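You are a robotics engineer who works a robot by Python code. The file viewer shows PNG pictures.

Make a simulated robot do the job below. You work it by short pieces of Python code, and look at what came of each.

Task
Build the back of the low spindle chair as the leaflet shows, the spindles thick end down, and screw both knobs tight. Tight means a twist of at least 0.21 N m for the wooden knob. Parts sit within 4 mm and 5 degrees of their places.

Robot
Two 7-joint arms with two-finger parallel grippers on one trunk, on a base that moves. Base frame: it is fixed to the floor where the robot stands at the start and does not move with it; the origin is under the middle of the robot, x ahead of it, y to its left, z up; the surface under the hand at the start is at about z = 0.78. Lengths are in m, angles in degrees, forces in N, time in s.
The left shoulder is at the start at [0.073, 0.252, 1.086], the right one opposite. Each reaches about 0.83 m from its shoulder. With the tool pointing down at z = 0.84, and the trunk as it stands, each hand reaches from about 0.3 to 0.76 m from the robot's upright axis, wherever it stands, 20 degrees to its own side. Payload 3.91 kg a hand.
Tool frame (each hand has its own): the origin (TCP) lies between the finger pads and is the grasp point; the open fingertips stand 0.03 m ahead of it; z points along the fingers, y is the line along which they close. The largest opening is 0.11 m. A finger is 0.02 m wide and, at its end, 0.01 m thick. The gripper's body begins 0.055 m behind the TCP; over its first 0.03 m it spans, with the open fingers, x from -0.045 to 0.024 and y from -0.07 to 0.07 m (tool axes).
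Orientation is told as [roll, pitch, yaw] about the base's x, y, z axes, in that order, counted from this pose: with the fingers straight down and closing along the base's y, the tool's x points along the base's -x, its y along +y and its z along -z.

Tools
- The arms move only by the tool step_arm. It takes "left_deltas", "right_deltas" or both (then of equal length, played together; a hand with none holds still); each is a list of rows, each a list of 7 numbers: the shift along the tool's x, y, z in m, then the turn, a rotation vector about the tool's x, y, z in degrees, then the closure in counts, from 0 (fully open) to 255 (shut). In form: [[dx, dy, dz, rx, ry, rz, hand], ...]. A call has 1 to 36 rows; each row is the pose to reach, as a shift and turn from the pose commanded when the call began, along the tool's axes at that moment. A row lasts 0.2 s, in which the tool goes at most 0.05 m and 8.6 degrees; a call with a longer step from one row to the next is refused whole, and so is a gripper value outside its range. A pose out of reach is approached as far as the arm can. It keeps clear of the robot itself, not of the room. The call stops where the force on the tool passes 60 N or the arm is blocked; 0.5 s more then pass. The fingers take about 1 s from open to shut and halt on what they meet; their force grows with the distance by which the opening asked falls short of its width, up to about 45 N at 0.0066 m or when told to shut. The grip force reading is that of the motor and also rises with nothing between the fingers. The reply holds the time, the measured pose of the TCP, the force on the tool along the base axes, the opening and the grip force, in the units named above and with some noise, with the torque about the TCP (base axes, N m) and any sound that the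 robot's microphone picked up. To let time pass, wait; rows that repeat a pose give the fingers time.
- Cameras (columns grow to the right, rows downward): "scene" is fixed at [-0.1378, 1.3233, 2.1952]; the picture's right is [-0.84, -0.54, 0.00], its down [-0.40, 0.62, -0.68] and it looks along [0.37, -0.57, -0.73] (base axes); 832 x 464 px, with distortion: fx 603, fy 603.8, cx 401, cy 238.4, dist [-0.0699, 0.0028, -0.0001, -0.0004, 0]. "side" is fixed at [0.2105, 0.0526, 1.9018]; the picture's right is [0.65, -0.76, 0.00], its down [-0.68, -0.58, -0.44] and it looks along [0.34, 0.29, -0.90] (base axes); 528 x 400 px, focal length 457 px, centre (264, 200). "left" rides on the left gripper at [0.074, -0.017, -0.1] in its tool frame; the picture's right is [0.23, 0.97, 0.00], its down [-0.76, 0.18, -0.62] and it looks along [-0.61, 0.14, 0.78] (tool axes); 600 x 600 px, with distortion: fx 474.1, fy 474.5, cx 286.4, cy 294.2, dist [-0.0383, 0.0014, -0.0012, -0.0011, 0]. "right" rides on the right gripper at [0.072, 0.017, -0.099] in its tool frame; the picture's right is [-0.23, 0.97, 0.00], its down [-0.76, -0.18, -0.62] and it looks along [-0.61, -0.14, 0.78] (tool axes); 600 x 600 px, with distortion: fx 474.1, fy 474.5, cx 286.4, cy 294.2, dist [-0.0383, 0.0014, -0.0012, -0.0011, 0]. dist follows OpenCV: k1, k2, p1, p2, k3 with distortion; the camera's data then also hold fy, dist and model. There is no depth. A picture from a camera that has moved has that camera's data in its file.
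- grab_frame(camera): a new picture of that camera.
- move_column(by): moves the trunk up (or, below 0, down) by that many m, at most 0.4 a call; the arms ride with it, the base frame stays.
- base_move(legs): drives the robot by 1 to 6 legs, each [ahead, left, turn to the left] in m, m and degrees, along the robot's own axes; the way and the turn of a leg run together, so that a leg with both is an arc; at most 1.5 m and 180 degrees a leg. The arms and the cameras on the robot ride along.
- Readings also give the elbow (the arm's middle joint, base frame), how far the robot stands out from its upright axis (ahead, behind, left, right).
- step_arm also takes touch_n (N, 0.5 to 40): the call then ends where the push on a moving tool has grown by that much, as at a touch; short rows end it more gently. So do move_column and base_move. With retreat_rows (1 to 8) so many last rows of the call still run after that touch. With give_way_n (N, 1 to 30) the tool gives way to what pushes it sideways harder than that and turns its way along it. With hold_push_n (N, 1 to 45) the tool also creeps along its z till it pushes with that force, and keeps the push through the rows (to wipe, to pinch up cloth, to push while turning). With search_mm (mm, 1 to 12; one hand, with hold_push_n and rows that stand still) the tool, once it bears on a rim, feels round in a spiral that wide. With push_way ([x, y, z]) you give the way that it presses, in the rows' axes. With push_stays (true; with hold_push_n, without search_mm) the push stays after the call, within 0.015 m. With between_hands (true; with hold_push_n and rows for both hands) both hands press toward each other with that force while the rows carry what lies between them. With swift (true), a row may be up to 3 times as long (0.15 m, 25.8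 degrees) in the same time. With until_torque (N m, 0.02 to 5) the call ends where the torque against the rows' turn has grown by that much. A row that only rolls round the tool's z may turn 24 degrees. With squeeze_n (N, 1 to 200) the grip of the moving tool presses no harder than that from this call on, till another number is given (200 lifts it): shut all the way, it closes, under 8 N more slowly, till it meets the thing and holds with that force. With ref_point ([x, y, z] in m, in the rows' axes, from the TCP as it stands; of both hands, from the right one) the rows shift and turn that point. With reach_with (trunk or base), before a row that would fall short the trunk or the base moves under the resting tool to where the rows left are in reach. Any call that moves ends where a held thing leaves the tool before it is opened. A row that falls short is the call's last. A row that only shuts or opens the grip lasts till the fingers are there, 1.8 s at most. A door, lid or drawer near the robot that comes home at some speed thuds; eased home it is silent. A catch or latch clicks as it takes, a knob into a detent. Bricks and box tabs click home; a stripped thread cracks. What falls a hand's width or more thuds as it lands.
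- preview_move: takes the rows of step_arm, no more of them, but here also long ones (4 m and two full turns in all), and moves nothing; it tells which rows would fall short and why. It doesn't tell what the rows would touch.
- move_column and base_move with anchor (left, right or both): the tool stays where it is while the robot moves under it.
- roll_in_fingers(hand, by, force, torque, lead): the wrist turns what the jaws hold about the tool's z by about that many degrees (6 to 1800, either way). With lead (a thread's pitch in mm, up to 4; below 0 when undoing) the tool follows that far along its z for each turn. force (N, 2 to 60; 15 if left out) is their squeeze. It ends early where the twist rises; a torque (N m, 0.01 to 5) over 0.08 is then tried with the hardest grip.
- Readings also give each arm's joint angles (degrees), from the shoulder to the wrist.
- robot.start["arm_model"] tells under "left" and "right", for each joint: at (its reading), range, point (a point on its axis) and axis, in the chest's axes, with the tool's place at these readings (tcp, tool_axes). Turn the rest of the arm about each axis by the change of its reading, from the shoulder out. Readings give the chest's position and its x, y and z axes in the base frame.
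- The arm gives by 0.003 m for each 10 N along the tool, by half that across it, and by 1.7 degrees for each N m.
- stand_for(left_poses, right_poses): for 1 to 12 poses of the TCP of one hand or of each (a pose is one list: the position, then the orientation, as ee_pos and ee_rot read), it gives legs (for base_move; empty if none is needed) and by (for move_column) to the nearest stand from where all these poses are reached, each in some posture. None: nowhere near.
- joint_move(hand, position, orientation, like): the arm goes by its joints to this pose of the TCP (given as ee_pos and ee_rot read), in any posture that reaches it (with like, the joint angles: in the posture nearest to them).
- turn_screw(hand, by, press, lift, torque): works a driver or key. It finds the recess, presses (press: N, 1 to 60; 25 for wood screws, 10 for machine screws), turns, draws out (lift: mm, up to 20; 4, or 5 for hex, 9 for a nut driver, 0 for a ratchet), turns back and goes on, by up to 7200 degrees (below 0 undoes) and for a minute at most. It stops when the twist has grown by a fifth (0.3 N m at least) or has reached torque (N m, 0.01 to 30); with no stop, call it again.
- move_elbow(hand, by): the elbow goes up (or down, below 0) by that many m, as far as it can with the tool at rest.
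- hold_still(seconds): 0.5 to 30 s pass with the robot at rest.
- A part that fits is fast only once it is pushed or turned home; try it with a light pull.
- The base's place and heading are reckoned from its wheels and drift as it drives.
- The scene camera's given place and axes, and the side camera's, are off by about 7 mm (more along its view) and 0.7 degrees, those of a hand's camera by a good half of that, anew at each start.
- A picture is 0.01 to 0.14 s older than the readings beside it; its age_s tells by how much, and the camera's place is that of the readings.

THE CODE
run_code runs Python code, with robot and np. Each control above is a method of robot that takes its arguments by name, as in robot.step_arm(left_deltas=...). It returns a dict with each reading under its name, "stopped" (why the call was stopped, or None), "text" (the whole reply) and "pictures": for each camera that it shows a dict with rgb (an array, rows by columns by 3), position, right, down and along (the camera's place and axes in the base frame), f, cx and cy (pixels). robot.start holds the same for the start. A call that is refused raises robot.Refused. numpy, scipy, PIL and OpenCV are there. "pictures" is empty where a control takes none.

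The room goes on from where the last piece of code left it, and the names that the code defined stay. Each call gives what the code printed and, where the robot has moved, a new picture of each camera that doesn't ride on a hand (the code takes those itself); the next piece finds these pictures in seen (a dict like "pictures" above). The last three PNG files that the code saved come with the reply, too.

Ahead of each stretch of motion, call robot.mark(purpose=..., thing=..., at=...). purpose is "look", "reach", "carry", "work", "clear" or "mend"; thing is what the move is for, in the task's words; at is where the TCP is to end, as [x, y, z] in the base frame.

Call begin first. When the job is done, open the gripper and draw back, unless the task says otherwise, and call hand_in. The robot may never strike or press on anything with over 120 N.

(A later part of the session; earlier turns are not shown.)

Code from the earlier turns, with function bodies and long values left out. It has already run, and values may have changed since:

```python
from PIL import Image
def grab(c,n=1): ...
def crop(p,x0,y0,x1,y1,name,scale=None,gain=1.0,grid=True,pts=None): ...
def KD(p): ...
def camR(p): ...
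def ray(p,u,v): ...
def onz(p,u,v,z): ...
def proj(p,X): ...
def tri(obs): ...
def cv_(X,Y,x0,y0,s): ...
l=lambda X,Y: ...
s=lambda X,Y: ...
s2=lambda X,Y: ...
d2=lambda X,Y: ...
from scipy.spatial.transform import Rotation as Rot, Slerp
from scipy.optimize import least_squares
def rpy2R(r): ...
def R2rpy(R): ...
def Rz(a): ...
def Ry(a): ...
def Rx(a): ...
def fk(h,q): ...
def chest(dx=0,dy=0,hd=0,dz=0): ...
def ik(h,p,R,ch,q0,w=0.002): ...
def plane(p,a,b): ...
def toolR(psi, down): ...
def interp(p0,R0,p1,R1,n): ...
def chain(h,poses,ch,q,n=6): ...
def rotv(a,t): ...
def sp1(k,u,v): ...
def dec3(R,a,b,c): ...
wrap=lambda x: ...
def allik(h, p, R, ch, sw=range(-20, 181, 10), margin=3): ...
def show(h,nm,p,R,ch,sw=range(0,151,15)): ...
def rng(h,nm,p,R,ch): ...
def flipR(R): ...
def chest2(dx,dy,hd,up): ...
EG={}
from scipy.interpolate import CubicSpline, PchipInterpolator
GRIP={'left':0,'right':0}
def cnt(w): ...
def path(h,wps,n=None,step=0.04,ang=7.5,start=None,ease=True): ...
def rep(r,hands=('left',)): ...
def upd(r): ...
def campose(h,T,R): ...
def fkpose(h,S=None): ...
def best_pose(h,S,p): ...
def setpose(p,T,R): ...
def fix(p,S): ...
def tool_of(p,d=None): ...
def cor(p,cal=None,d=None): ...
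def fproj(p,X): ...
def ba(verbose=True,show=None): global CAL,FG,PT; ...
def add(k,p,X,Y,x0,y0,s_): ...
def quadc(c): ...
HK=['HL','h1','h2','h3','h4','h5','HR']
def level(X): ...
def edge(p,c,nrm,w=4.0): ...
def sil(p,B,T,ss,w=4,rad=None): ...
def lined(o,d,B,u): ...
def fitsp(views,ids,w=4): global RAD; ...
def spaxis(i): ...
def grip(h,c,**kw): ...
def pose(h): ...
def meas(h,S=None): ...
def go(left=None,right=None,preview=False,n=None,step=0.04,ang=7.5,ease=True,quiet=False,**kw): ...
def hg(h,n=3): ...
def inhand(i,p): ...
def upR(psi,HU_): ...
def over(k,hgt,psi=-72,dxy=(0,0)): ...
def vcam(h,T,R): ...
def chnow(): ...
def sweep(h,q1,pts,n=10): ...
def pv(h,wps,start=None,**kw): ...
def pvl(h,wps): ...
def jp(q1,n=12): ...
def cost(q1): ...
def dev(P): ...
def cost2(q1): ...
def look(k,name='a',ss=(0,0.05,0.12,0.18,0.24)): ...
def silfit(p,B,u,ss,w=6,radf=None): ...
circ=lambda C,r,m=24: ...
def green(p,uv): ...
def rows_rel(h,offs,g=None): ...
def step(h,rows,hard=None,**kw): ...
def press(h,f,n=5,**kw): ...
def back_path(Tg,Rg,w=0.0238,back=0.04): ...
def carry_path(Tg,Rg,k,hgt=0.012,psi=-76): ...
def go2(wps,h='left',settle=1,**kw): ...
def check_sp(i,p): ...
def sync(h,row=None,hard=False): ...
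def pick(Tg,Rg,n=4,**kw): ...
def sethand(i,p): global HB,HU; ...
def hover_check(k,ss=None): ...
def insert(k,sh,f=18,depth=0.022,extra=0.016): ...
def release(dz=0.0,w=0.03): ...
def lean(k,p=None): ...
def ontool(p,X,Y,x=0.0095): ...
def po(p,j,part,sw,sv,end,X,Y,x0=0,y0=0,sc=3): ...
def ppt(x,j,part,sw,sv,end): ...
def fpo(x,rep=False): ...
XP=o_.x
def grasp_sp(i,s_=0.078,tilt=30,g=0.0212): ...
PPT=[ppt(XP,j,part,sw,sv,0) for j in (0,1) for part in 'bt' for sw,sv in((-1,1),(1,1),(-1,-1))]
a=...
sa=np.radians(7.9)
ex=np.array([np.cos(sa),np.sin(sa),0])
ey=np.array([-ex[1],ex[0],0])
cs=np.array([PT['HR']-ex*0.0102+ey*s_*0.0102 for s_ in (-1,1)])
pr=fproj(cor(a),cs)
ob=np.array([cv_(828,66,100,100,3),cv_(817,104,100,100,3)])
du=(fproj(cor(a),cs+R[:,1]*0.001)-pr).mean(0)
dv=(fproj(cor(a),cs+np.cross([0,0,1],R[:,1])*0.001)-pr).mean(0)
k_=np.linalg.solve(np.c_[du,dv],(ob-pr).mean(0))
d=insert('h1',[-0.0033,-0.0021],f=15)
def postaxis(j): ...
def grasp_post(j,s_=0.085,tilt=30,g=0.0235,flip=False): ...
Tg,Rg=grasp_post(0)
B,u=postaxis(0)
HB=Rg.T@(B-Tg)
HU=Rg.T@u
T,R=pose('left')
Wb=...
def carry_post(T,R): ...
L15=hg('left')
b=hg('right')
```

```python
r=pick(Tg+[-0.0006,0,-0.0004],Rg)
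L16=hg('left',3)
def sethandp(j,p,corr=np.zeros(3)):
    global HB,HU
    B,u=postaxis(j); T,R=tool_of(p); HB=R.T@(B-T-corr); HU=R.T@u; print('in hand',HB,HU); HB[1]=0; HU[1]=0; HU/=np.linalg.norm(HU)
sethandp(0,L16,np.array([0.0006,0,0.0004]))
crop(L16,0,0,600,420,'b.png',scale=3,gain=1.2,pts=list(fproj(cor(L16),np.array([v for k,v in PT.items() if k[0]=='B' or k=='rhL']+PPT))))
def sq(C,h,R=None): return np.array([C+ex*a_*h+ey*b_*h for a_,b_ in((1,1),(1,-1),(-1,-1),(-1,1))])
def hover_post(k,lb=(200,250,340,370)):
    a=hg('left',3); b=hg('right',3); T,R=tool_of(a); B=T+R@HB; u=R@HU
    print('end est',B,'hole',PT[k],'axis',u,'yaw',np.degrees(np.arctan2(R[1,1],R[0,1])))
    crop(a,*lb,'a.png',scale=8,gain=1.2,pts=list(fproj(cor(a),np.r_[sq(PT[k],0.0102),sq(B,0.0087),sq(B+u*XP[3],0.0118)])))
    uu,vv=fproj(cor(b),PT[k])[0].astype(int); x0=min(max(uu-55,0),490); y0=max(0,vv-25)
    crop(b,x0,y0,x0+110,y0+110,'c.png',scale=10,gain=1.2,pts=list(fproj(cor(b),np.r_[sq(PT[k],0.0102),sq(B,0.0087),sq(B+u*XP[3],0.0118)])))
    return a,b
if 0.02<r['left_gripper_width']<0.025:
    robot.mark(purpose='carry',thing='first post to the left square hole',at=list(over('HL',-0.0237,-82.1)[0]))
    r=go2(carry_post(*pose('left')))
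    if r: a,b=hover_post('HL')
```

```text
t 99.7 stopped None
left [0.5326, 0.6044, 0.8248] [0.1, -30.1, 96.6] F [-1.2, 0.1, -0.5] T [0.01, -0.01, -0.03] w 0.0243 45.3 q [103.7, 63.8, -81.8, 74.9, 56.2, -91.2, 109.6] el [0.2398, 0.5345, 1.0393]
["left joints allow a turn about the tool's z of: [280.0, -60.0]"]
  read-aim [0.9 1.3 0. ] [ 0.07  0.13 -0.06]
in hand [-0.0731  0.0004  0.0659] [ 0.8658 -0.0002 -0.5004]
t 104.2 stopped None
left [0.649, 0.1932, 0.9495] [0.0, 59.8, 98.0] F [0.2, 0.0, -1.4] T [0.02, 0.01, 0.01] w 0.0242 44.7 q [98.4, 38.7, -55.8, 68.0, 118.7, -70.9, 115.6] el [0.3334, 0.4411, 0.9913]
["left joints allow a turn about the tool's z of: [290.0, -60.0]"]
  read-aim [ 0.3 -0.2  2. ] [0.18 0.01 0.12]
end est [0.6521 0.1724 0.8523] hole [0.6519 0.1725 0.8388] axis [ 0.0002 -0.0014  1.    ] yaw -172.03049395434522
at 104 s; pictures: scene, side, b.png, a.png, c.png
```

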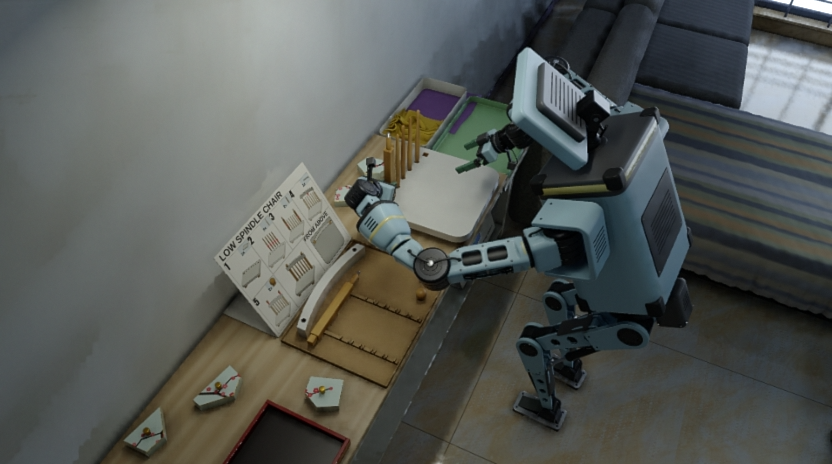

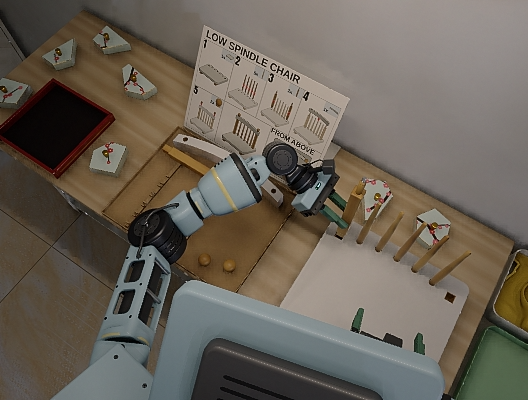

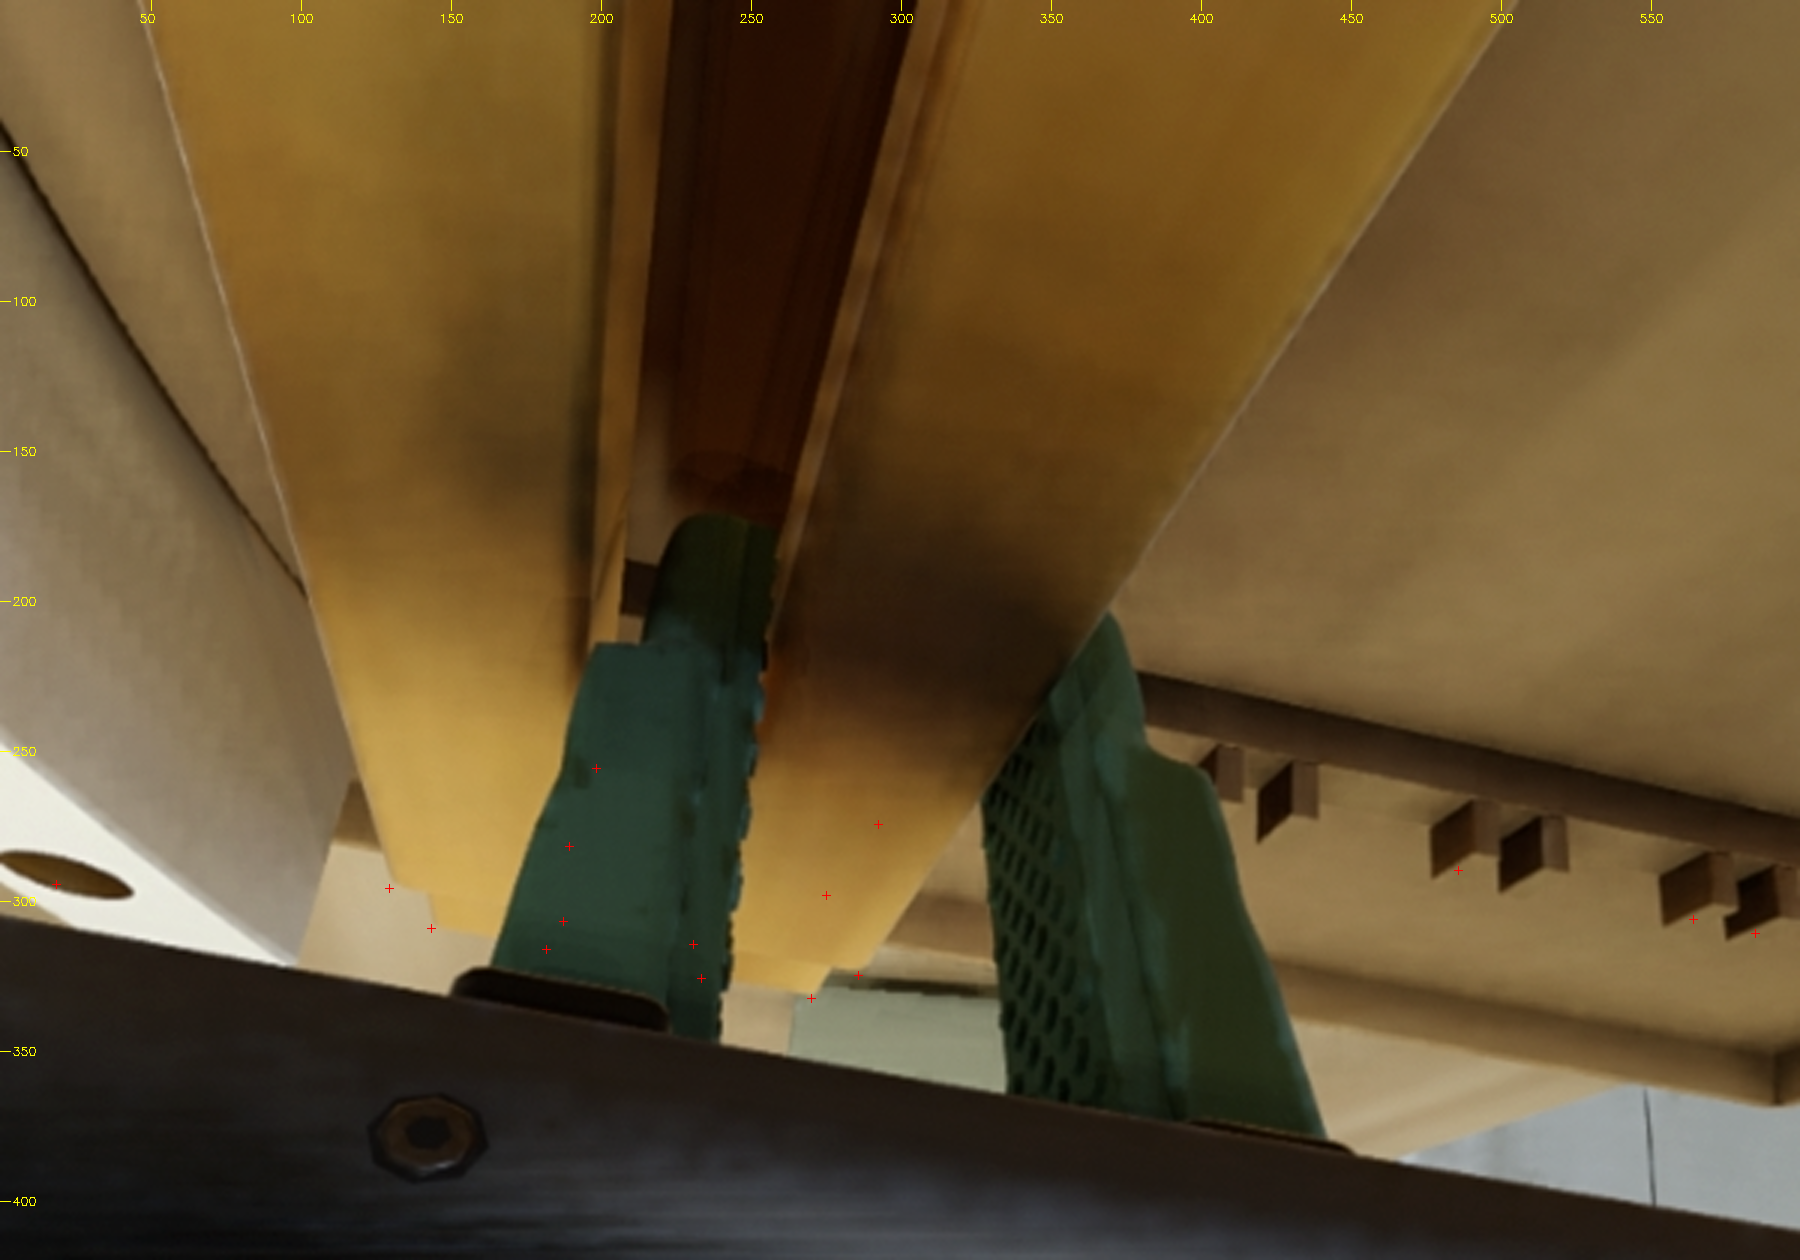

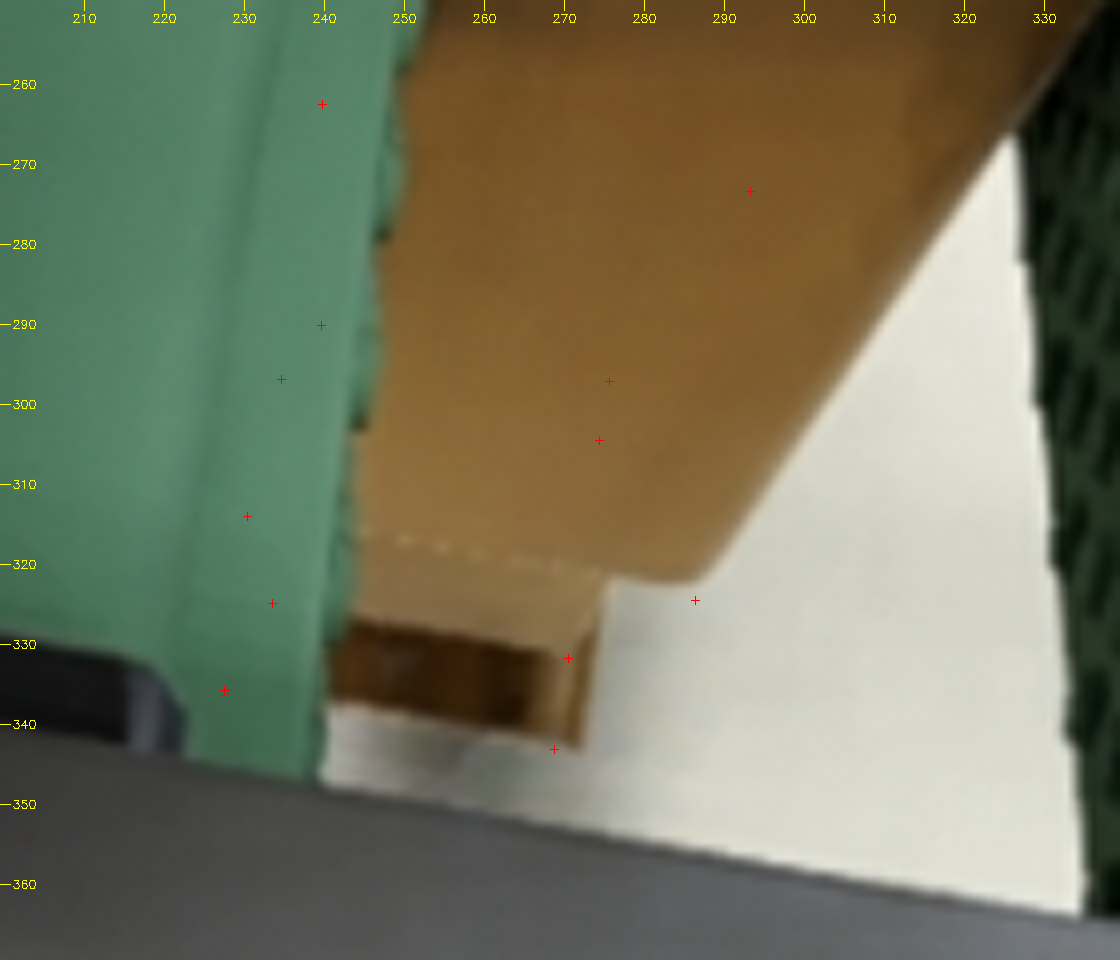

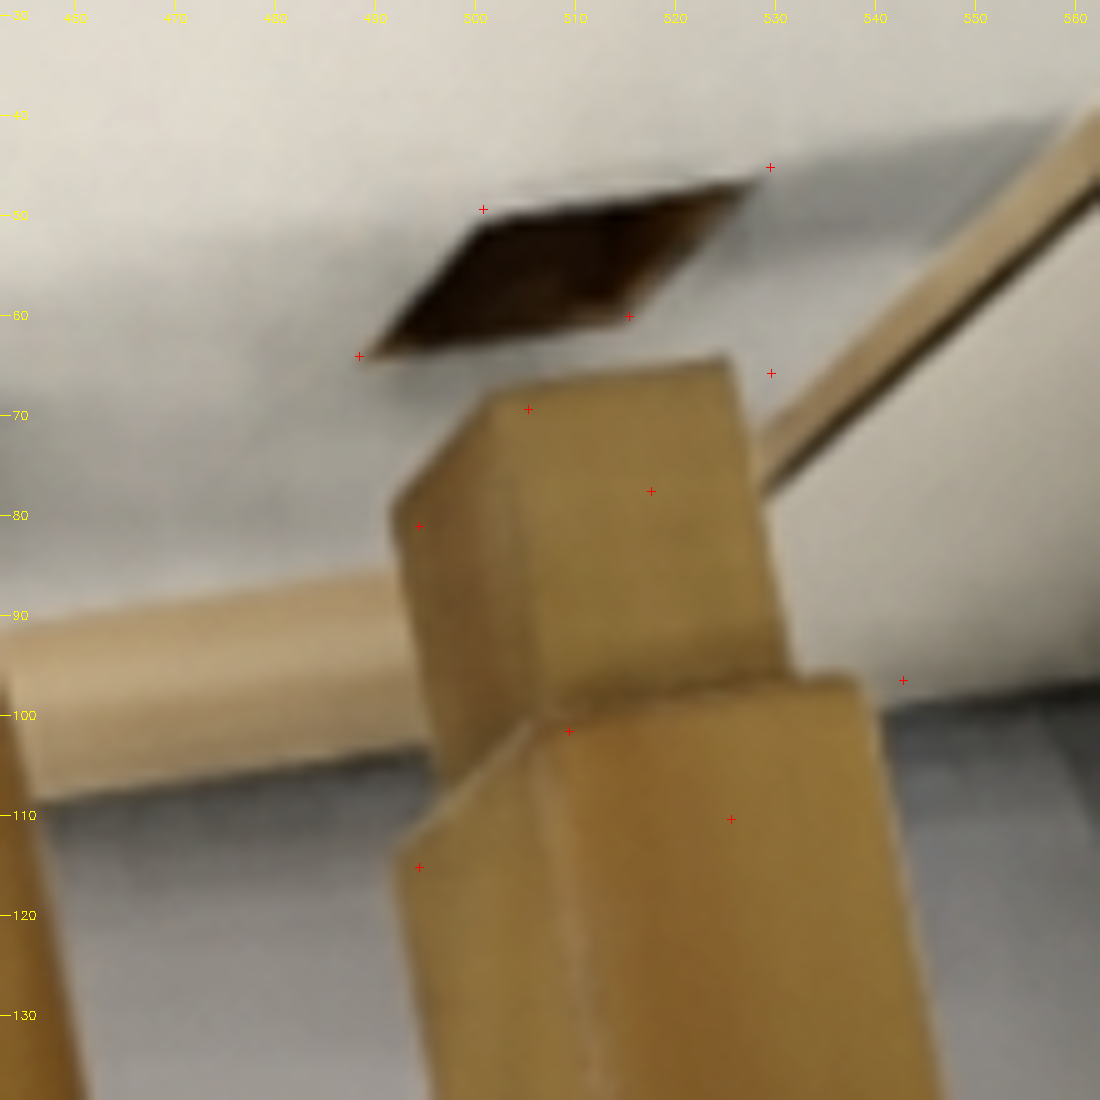

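```python
def jac(p,X): q=cor(p); f0=fproj(q,X)[0]; return np.array([fproj(q,X+np.eye(3)[i]*0.001)[0]-f0 for i in range(3)]).T
T,R=tool_of(a); B=T+R@HB
J=np.r_[jac(b,B),jac(a,PT['HL'])]; dl,res_,_,_=np.linalg.lstsq(J,np.array([-3.3,-2.7,-3.4,-0.8]),rcond=None); print(dl,J@dl)
sh=PT['HL']-(B+dl/1000); print(sh*1000)
```

```text
[ 1.6371 -0.8622 -2.8972] [-3.2245 -2.737  -3.4259 -0.8623]
[ -1.8541   0.9987 -10.6647]
at 104 s; pictures: none, as the robot has not moved
```

```python
d=insert('HL',sh,f=18,depth=0.0237)
b=hg('right'); crop(b,453,29,563,139,'c.png',scale=8,gain=1.2)
```

```text
t 107.0 stopped stopped in row 11 (left hand): the force on the tool changed by as much as was asked; the commanded pose now lies on the row's line, as far along as the tool got
left [0.6484, 0.1941, 0.9125] [-0.8, 60.4, 97.5] F [1.2, 0.4, 2.5] T [-0.01, -0.04, -0.01] w 0.0242 45.2 q [94.9, 38.8, -56.1, 67.3, 119.4, -68.8, 111.5] el [0.3271, 0.4428, 0.9818]
["left joints allow a turn about the tool's z of: [280.0, -60.0]", "stopped in row 11 (left hand): the force on the tool changed by as much as was asked; the commanded pose now lies on the row's line, as far along as the tool got"]
  resync; turn off by [-0.43 -0.45  0.25]
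depth 0.022 end-hole [0.1 0.5]
at 107 s; pictures: scene, side, c.png
```

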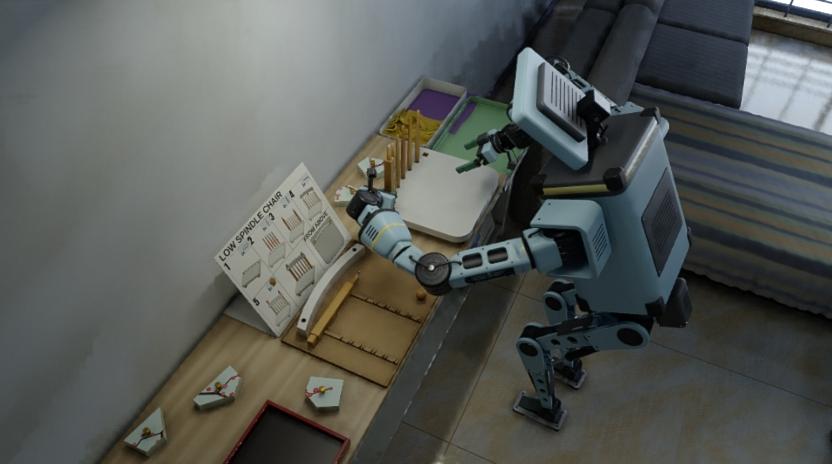

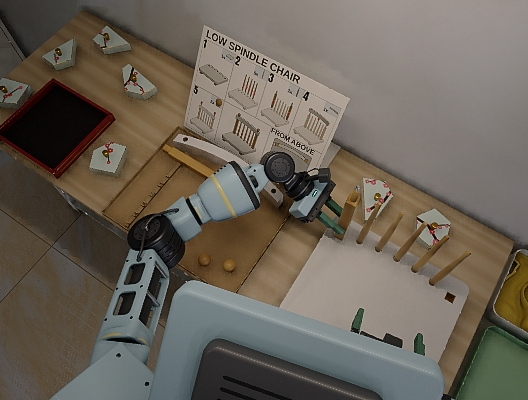

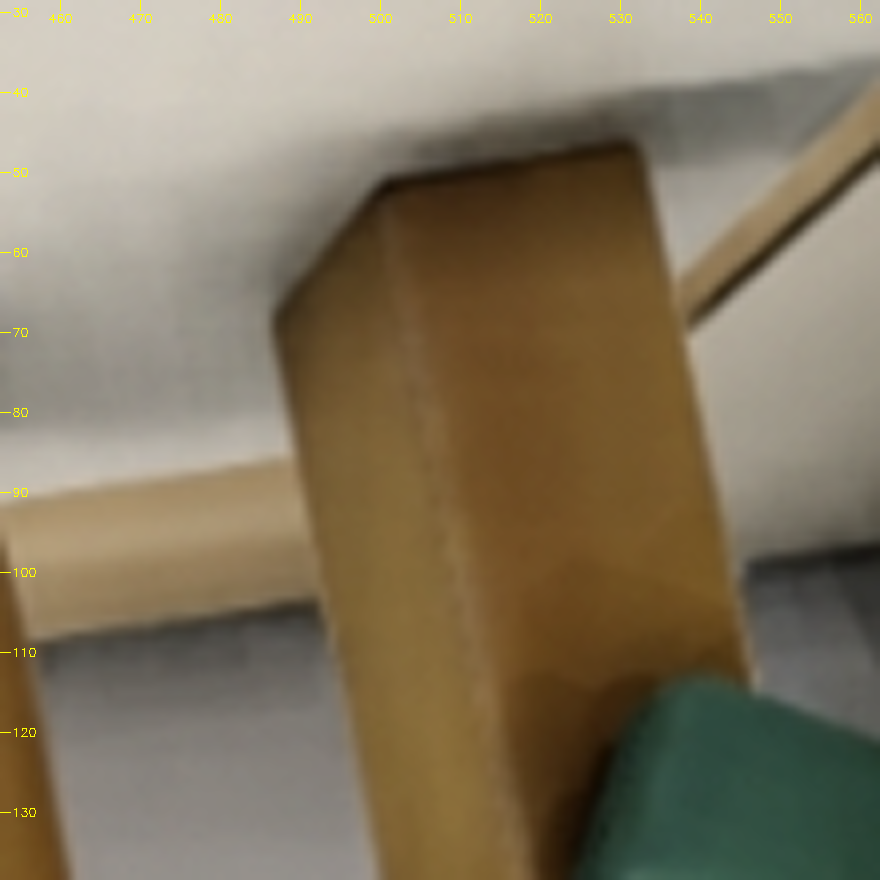

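```python
robot.mark(purpose='work',thing='press the first post home',at=list(over('HL',-0.0237,-82.1)[0]))
r=step('left',rows_rel('left',[[0,0,-0.008],[0,0,-0.016],[0,0,-0.022],[0,0,-0.022],[0,0,-0.022]]))
T,R=meas('left'); print('depth',PT['HL'][2]-(T+R@HB)[2])
b2=hg('right'); pts=sq(PT['HL'],0.0118)
a1=crop(b,470,30,560,130,'c.png',scale=8,gain=1.2,pts=fproj(cor(b),pts)); a2=crop(b2,470,30,560,130,'c.png',scale=8,gain=1.2,pts=fproj(cor(b2),pts)); Image.fromarray(np.hstack([a1,a2])).save('c.png')
```

```text
t 108.0 stopped None
left [0.6474, 0.1946, 0.9126] [-0.7, 61.8, 97.5] F [-0.7, 0.2, 37.3] T [-0.3, 0.2, -0.05] w 0.0243 45.1 q [94.1, 38.2, -55.2, 65.8, 120.4, -69.1, 109.8] el [0.3252, 0.4392, 0.9762]
["left joints allow a turn about the tool's z of: [280.0, -70.0]"]
  loaded, off by [-1.   0.2 21.7]
depth 0.021740776540056017
at 108 s; pictures: scene, side, c.png
```

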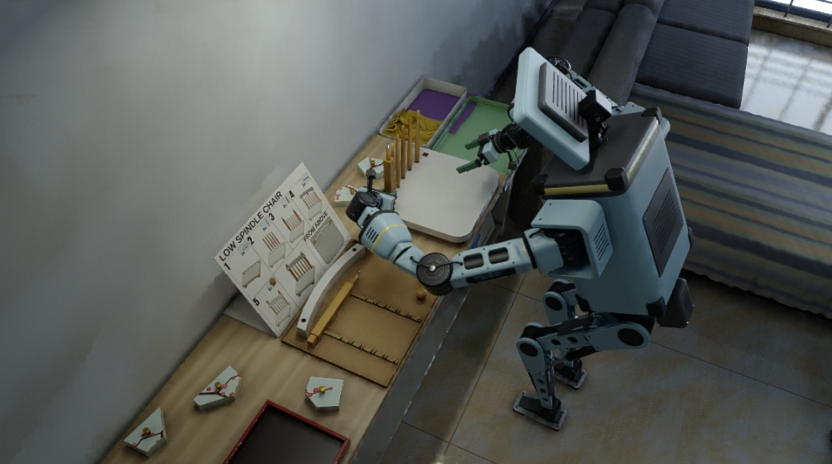

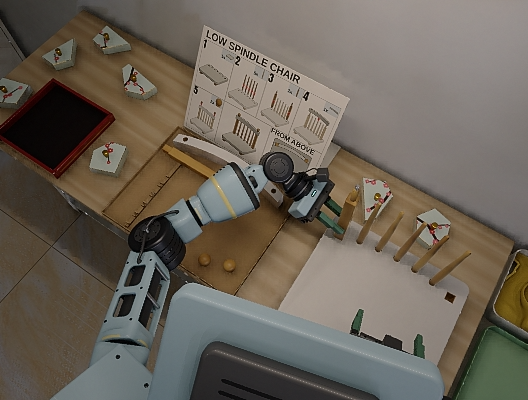

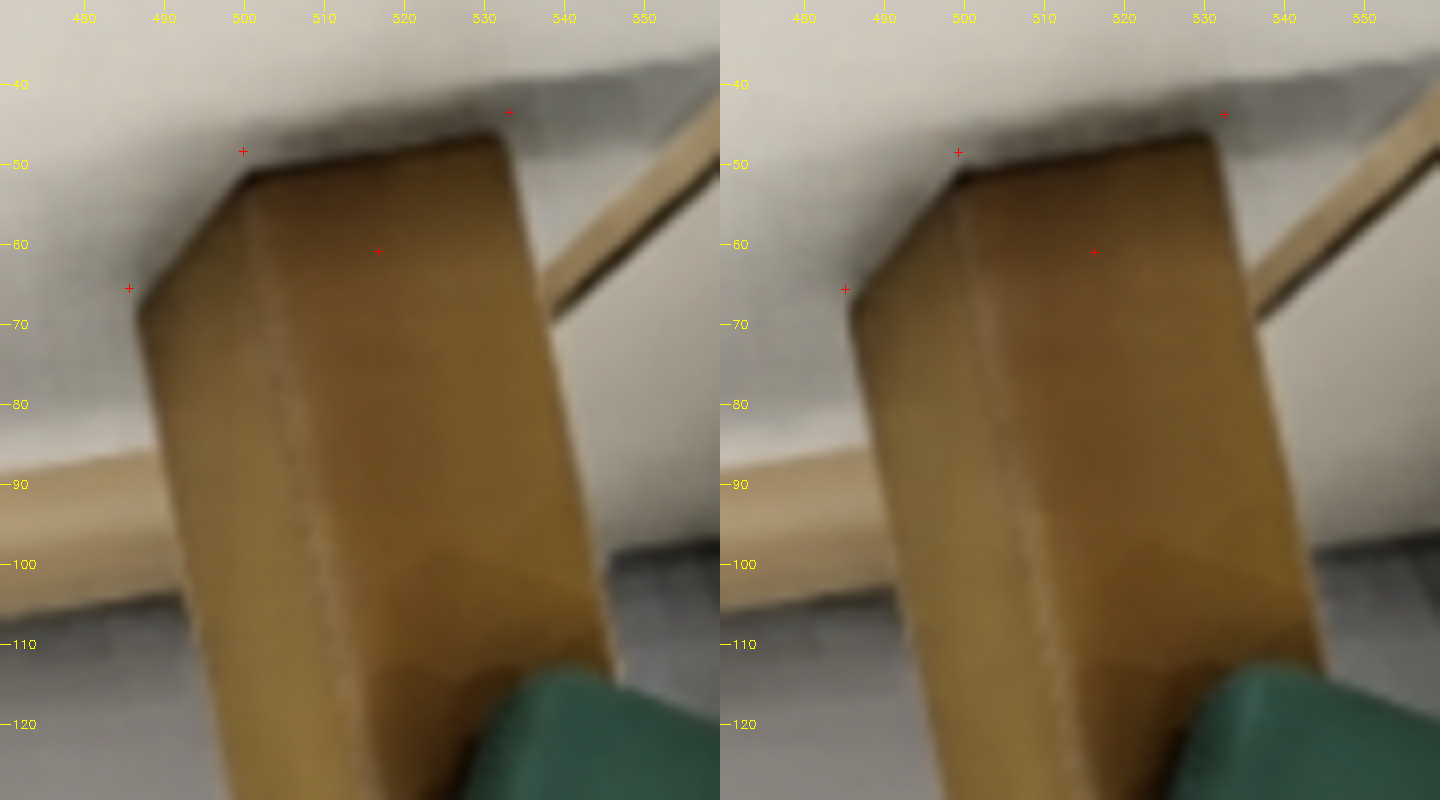

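```python
r=step('left',rows_rel('left',[[0,0,0.011],[0,0,0.021],[0,0,0.028],[0,0,0.028],[0,0,0.028]]))
T,R=meas('left'); print('depth',PT['HL'][2]-(T+R@HB)[2])
b2=hg('right'); a2=crop(b2,470,30,560,130,'c.png',scale=8,gain=1.2,pts=fproj(cor(b2),pts)); Image.fromarray(np.hstack([a1,a2])).save('c.png')
```

```text
t 109.1 stopped None
left [0.6478, 0.1934, 0.9163] [-0.2, 60.5, 98.0] F [3.5, -3.5, -3.1] T [-0.27, -0.3, 0.0] w 0.0242 44.6 q [94.7, 38.6, -55.3, 67.4, 119.0, -69.2, 112.0] el [0.3283, 0.4412, 0.981]
["left joints allow a turn about the tool's z of: [290.0, -60.0]"]
  loaded, off by [-0.4 -0.7 -3. ]
depth 0.018945950387274535
at 109 s; pictures: scene, side, c.png
```

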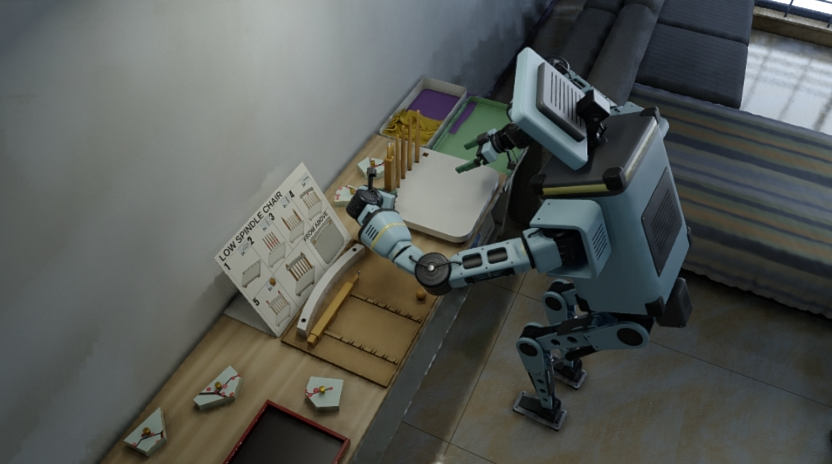

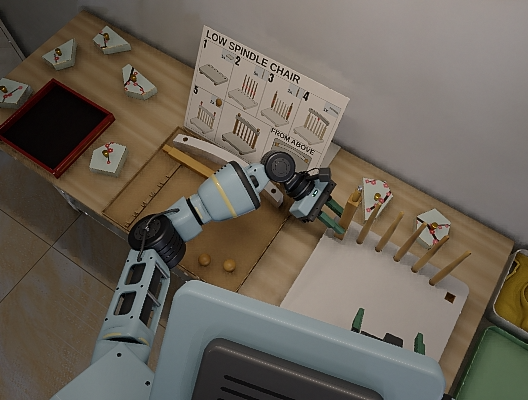

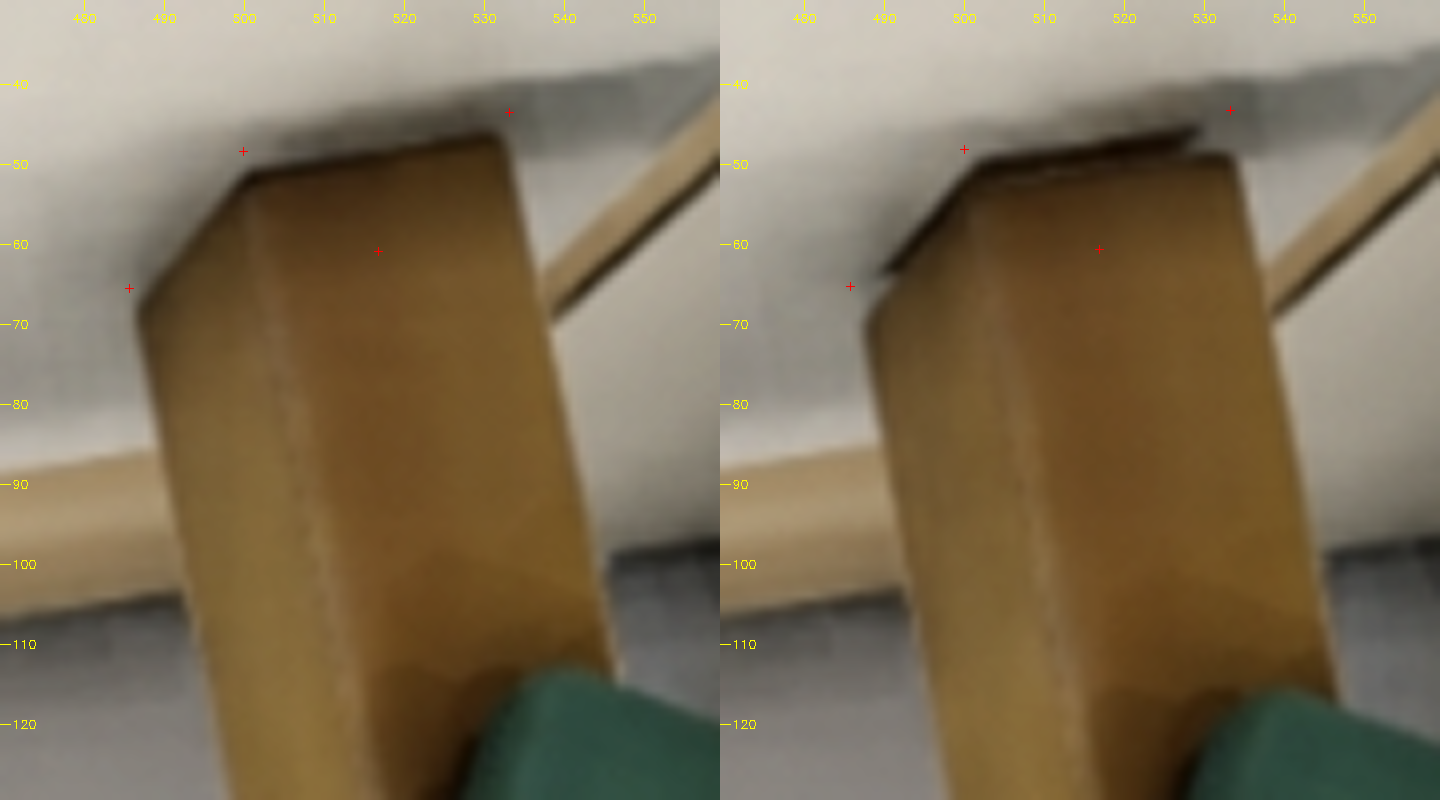

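```python
r=step('left',rows_rel('left',[[0,0,-0.005],[0,0,-0.009],[0,0,-0.009]]))
robot.mark(purpose='clear',thing='first post',at=list(pose('left')[0]-pose('left')[1][:,2]*0.05))
r=step('left',rows_rel('left',[[0,0,0.001]],cnt(0.036)))
b2=hg('right'); a2=crop(b2,470,30,560,130,'c.png',scale=8,gain=1.2,pts=fproj(cor(b2),pts)); Image.fromarray(np.hstack([a1,a2])).save('c.png')
def TR(psi,dn,roll=0): return toolR(psi,dn)@Rz(roll)
def angs(R,ref):
    o=least_squares(lambda x:np.r_[Rot.from_matrix(TR(*x).T@R).as_rotvec()*57.3,0.01*(x[0]-ref[0])],np.array(ref,float)); return o.x
def epath(h,wps,ref,n=None,step=0.042,ang=7.8,start=None):
    """wps: (pos,(psi,down,roll)[,grip]); ref: these angles roughly at the start"""
    p0,R0=start or pose(h); Ps=[p0]+[np.array(w[0],float) for w in wps]; A=[angs(R0,ref)]+[np.array(w[1],float) for w in wps]; G=[GRIP[h]]
    for w in wps: G.append(w[2] if len(w)>2 else G[-1])
    def alen(a,b):
        rr=Rot.from_matrix([TR(*(a+(b-a)*t)) for t in np.linspace(0,1,9)]); return np.degrees((rr[:-1].inv()*rr[1:]).magnitude()).sum()
    t=np.r_[0,np.cumsum([max(np.linalg.norm(Ps[i+1]-Ps[i])/step,alen(A[i],A[i+1])/ang,0.3) for i in range(len(wps))])]
    fp=PchipInterpolator(t,np.array(Ps)); fa=PchipInterpolator(t,np.array(A))
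    td=np.linspace(0,t[-1],400); Pd=fp(td); rd=Rot.from_matrix([TR(*x) for x in fa(td)])
    ds=np.maximum(np.linalg.norm(np.diff(Pd,axis=0),axis=1)/step,np.degrees((rd[:-1].inv()*rd[1:]).magnitude())/ang); ds=0.8*ds+0.2*ds.mean(); S=np.r_[0,np.cumsum(ds)]
    N=n or int(np.ceil(S[-1]))+1
    while True:
        v=np.ones(N); v[0]=0.6; v[-1]=0.45; tt=np.interp(np.cumsum(v)/v.sum()*S[-1],S,td); P=fp(tt); Rs=[TR(*x) for x in fa(tt)]
        rr=Rot.from_matrix([R0]+Rs)
        if np.linalg.norm(np.diff(np.vstack([p0,P]),axis=0),axis=1).max()<0.049 and np.degrees((rr[:-1].inv()*rr[1:]).magnitude()).max()<8.4: break
        N+=1
    rows=[]; prev=np.zeros(3)
    for p,R,x in zip(P,Rs,tt):
        rv=np.degrees(Rot.from_matrix(R0.T@R).as_rotvec()); m=np.linalg.norm(rv)
        if m>1e-6 and np.linalg.norm(rv*(1-360/m)-prev)<np.linalg.norm(rv-prev): rv=rv*(1-360/m)
        prev=rv; rows.append(list(R0.T@(p-p0))+list(rv)+[int(round(np.interp(x,t,G)))])
    return rows
Tg,Rg=grasp_post(1,flip=True); B,u=postaxis(1); yaw2=np.degrees(XP[12]); print(Tg,np.abs(TR(yaw2,120,180)-Rg).max())
T,R=pose('left')
Wb=[(T-R[:,2]*0.05+[0,0,0.01],angs(R,(-82,30,0))),([0.585,0.36,0.975],(-82,55,45)),([0.575,0.50,0.95],(-83,100,140),cnt(0.034)),(Tg-Rg[:,2]*0.05,(yaw2,120,180),cnt(0.034))]
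rowsL=epath('left',Wb,(-82,30,0)); print(len(rowsL),rowsL[-1])
RO2=TR(58,38,180); TO2=np.array([0.52,-0.44,1.0])-RO2@EG['right'][0]; print(TO2,fproj(vcam('right',TO2,RO2),np.array([PT['HR'],PT['HR']+[0,0,0.1],PT['h5'],PT['h3'],PT['HL']])).round())
rowsR=epath('right',[([0.50,-0.2,1.0],(35,39,180)),(TO2,(58,38,180))],(16,39,180),n=len(rowsL))
print(len(rowsR),robot.preview_move(left_deltas=rowsL,right_deltas=rowsR)['text'])
HB2=Rg.T@(B-Tg); Rh=TR(7.9,30,180); Th=PT['HR']+[0,0,0.012]-Rh@HB2; print(Th,Rh@Rg.T@u)
show('left','HR',Th,Rh,chnow(),range(40,141,20)); show('left','pick',Tg,Rg,chnow(),range(40,141,20)); show('right','obs2',TO2,RO2,chnow(),range(40,141,20))
```

```text
t 109.8 stopped None
left [0.6471, 0.1934, 0.913] [-0.4, 60.9, 97.9] F [2.6, -2.5, 6.3] T [-0.28, -0.14, -0.04] w 0.0242 44.8 q [94.2, 38.5, -55.1, 67.0, 119.1, -69.1, 111.4] el [0.3275, 0.4412, 0.9784]
["left joints allow a turn about the tool's z of: [280.0, -80.0]"]
  loaded, off by [-0.8 -0.4  3.2]
t 110.6 stopped None
left [0.648, 0.1943, 0.9095] [0.2, 60.2, 98.2] F [-0.3, 0.0, -0.2] T [0.0, 0.01, 0.0] w 0.0354 0.1 q [94.3, 38.5, -55.4, 67.0, 118.7, -69.5, 111.6] el [0.3287, 0.4414, 0.9812]
["left joints allow a turn about the tool's z of: [280.0, -80.0]"]
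  read-aim [-0.6  0.4 -1.1] [-0.27  0.07  0.08]
[0.5726 0.6077 0.8252] 1.249000902703301e-16
29 [np.float64(-0.23401031473512415), np.float64(0.01800421064320054), np.float64(-0.3209649743990137), np.float64(-128.09428747294885), np.float64(0.50468948773191), np.float64(128.20669824810201), 176]
[ 0.5992 -0.3449  0.9961] [[347.  75.]
 [369. 200.]
 [373.  91.]
 [424. 111.]
 [502. 121.]]
29 every row is in reach
[ 0.6717 -0.118   0.9475] [0. 0. 1.]
HR
     60 [102 -16 -70  58   4 -84  74] [0.37 0.13 1.  ]
     80 [112 -14 -85  58  20 -82  84] [0.39 0.14 1.04]
     80 [ 112  -14  -85   58 -160   82  -96] [0.39 0.14 1.04]
     100 [ 121  -15 -101   58   35  -77   93] [0.39 0.14 1.09]
     100 [ 121  -15 -101   58 -145   77  -87] [0.39 0.14 1.09]
     120 [ 131  -18 -116   58   51  -70  101] [0.38 0.13 1.13]
     120 [ 131  -18 -116   58 -129   70  -79] [0.38 0.13 1.13]
pick
     40 [  78   40  -17   61   10 -103  -97] [0.29 0.46 0.93]
     60 [ 85  49 -39  61  29 -99 -87] [0.28 0.49 0.97]
     60 [  85   49  -39   61 -151   99   93] [0.28 0.49 0.97]
     80 [ 97  55 -67  61  47 -93 -79] [0.28 0.51 1.01]
     80 [  97   55  -67   61 -133   93  101] [0.28 0.51 1.01]
     100 [114  56 -98  61  64 -84 -73] [0.28 0.51 1.06]
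     100 [ 114   56  -98   61 -116   84  107] [0.28 0.51 1.06]
     120 [ 130   52 -128   61   80  -74  -70] [0.3 0.5 1.1]
     120 [ 130   52 -128   61 -100   74  110] [0.3 0.5 1.1]
     120 [-50 128  52  61  80 -74 -70] [0.3 0.5 1.1]
     120 [ -50  128   52   61 -100   74  110] [0.3 0.5 1.1]
     140 [-41 136  28  61  97 -64 -69] [0.32 0.48 1.14]
     140 [-41 136  28  61 -83  64 111] [0.32 0.48 1.14]
obs2
     40 [ 76  47 -12  89  89 -87 -37] [ 0.26 -0.49  0.95]
     40 [ 76  47 -12  89 -91  87 143] [ 0.26 -0.49  0.95]
     60 [ 85  59 -33  89 103 -73 -39] [ 0.24 -0.53  1.  ]
     60 [ 85  59 -33  89 -77  73 141] [ 0.24 -0.53  1.  ]
     80 [109  68 -69  89 120 -59 -45] [ 0.22 -0.55  1.07]
     80 [109  68 -69  89 -60  59 135] [ 0.22 -0.55  1.07]
     100 [ 144   67 -117   89  140  -48  -56] [ 0.22 -0.55  1.14]
     100 [ 144   67 -117   89  -40   48  124] [ 0.22 -0.55  1.14]
     100 [-36 113  63  89 140 -48 -56] [ 0.22 -0.55  1.14]
     100 [-36 113  63  89 -40  48 124] [ 0.22 -0.55  1.14]
     120 [-15 123  30  89 -13  41 105] [ 0.23 -0.52  1.2 ]
     140 [ -8 135   9  89  18  42  83] [ 0.25 -0.48  1.26]
at 111 s; pictures: scene, side, c.png
```

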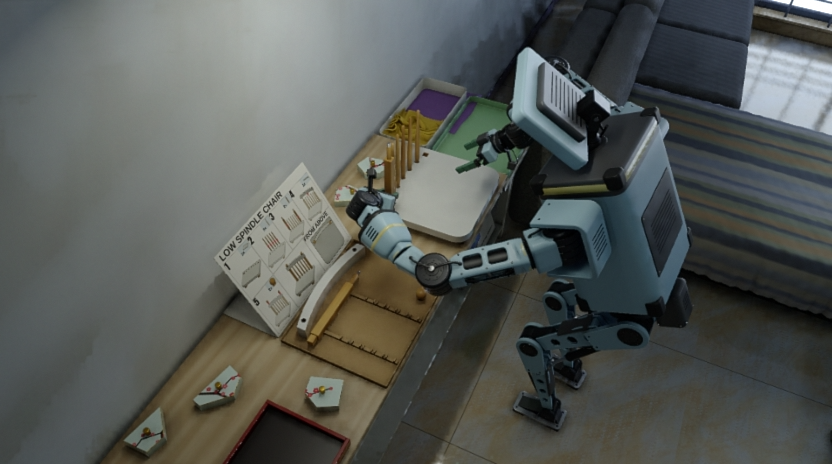

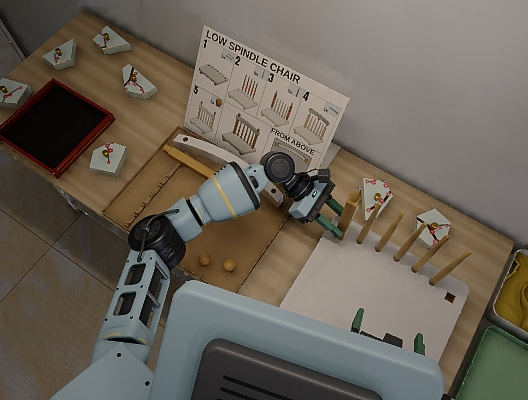

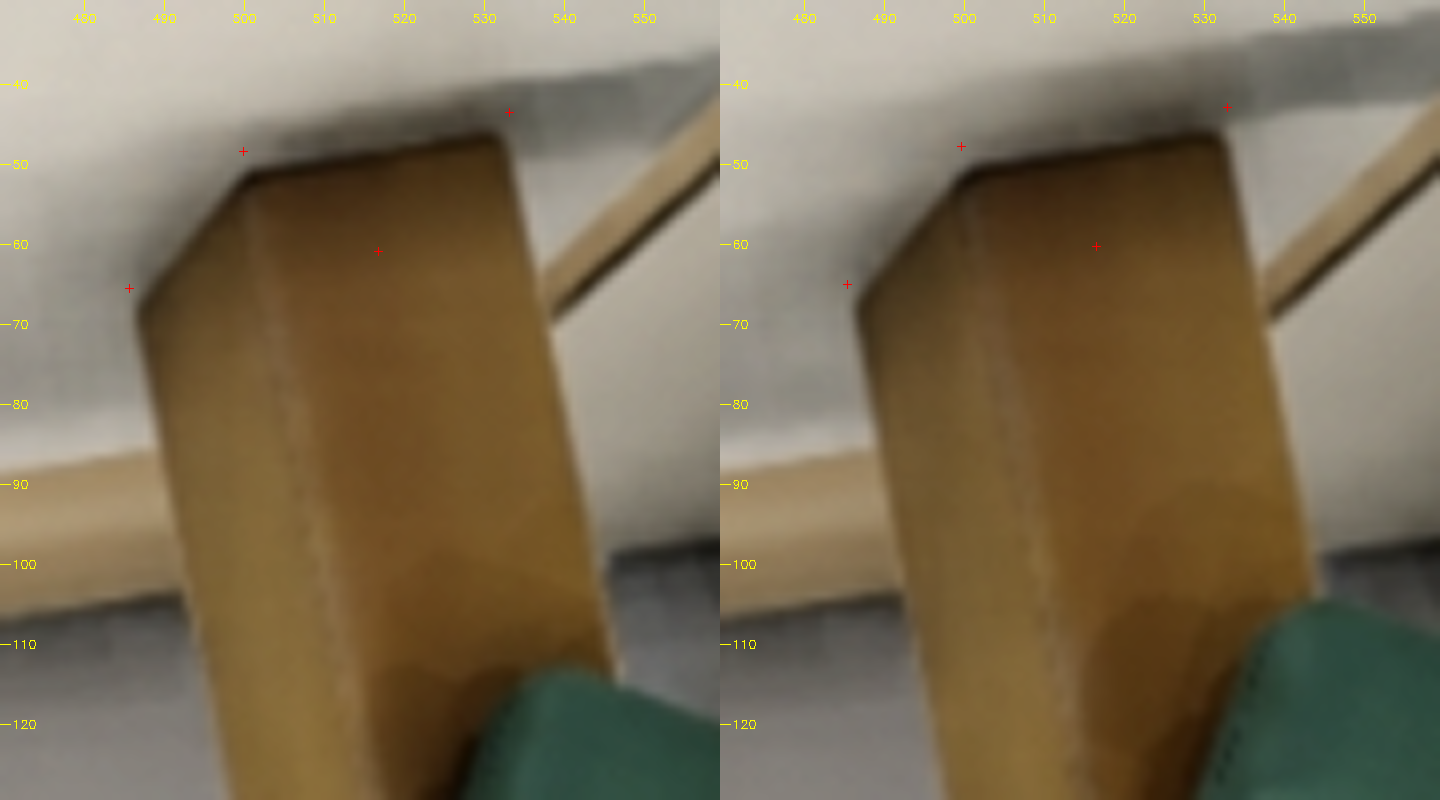

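```python
def carry_post2(T,R,Th):
    return [(T+[0,0,0.05],angs(R,(yaw2,120,180))),([0.54,0.48,0.96],(-68,75,180)),([0.53,0.26,0.99],(-35,35,180)),([0.555,0.0,0.985],(-2,30,180)),(Th-ex*0.06+[0,0,0.02],(7.9,30,180)),(Th,(7.9,30,180))]
rc=epath('left',carry_post2(Tg,Rg,Th),(yaw2,120,180),start=(Tg,Rg)); print(len(rc))
T0,R0=pose('left')
def rebase(rows,Ts,Rs): 
    o=[]
    for x in rows:
        p=Ts+Rs@np.array(x[:3]); R=Rs@Rot.from_rotvec(np.radians(x[3:6])).as_matrix(); o.append(list(R0.T@(p-T0))+list(np.degrees(Rot.from_matrix(R0.T@R).as_rotvec()))+[x[6]])
    return o
allL=rowsL[1::2]+[rowsL[-1]]+rebase([[0,0,0,0,0,0,170]]+rc[1::2]+[rc[-1]],Tg,Rg); allR=rowsR[1::2]+[rowsR[-1]]; allR+=[rowsR[-1]]*(len(allL)-len(allR))
t=robot.preview_move(left_deltas=allL,right_deltas=allR)['text']; print(len(allL),t)
def both(rl,rr,**kw):
    r=robot.step_arm(left_deltas=rl,right_deltas=rr,**kw); upd(r); rep(r,('left','right'))
    for h,x in (('left',rl),('right',rr)): GRIP[h]=x[-1][6]; sync(h,x[-1],hard=r['stopped'] is not None)
    return r
if 'every row' in t:
    robot.mark(purpose='reach',thing='second post',at=list(Tg))
    r=both(rowsL+[rowsL[-1]],rowsR+[rowsR[-1]])
    L17=hg('left'); R3=hg('right')
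    PP2=[ppt(XP,1,part,sw,sv,0) for part in 'bt' for sw,sv in((-1,1),(1,1),(-1,-1))]+[postaxis(1)[0]+postaxis(1)[1]*s_+np.array([0.993,0.117,0])*w_*0.0118+[0,0,0.0118] for s_ in (0.06,0.1,0.14) for w_ in (-1,1)]
    crop(L17,0,0,600,420,'a.png',scale=3,gain=1.2,pts=list(fproj(cor(L17),np.array([v for k,v in PT.items() if k[0]=='B' or k=='rhL']+PP2))))
    crop(R3,150,0,600,400,'b.png',scale=3,pts=fproj(cor(R3),np.r_[sq(PT['HR'],0.0102),[PT[k]+[0,0,z] for k in HK[:-1] for z in (0,0.1,0.2)]]))
```

```text
27
30 left hand would fall short: row 16, 18 (row 16: the arm is stretched; short by 0.046 m and 327.0 degrees; no clear posture reaches the last pose from here; it does with the base -0.071 m ahead and -0.071 to the left and the trunk moved by -0.15; it does with the tool turned by [-13.0, 20.0, -18.0] degrees about the base axes; with reach_with the robot looks for a place from which the rows are in reach)
at 111 s; pictures: scene, side
```

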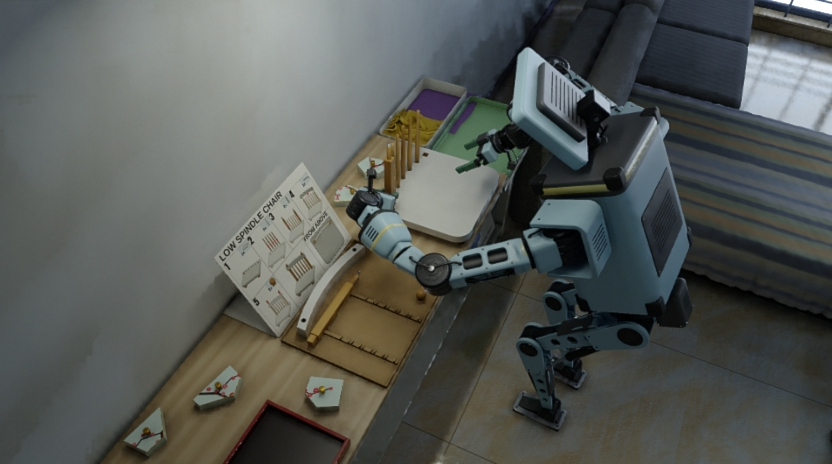

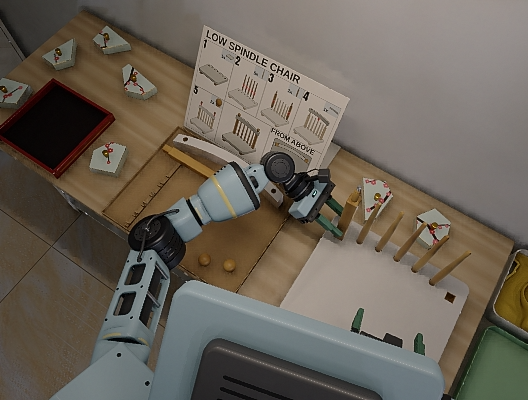

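```python
def unwrap(rows):
    prev=np.zeros(3); o=[]
    for x in rows:
        rv=np.array(x[3:6],float); m=np.linalg.norm(rv)
        if m>1e-6 and np.linalg.norm(rv*(1-360/m)-prev)<np.linalg.norm(rv-prev): rv=rv*(1-360/m)
        prev=rv; o.append(list(x[:3])+list(rv)+[x[6]])
    return o
allL=unwrap(allL); print(np.round([x[3:6] for x in allL]).tolist())
t=robot.preview_move(left_deltas=allL,right_deltas=allR)['text']; print(len(allL),t)
```

```text
[[0.0, -0.0, 0.0], [-1.0, -7.0, 12.0], [-3.0, -14.0, 26.0], [-8.0, -21.0, 39.0], [-14.0, -27.0, 52.0], [-21.0, -32.0, 65.0], [-30.0, -35.0, 77.0], [-40.0, -37.0, 89.0], [-52.0, -37.0, 99.0], [-65.0, -35.0, 109.0], [-79.0, -31.0, 117.0], [-94.0, -25.0, 123.0], [-109.0, -15.0, 127.0], [-125.0, -3.0, 128.0], [-128.0, 1.0, 128.0], [-128.0, 1.0, 128.0], [-127.0, 0.0, 129.0], [-108.0, -2.0, 140.0], [-86.0, -6.0, 150.0], [-65.0, -12.0, 156.0], [-45.0, -22.0, 157.0], [-26.0, -33.0, 155.0], [-10.0, -47.0, 150.0], [-4.0, -59.0, 141.0], [-2.0, -70.0, 131.0], [-0.0, -79.0, 121.0], [0.0, -85.0, 113.0], [0.0, -90.0, 106.0], [0.0, -91.0, 105.0], [0.0, -91.0, 105.0]]
30 every row is in reach
at 111 s; pictures: scene, side
```

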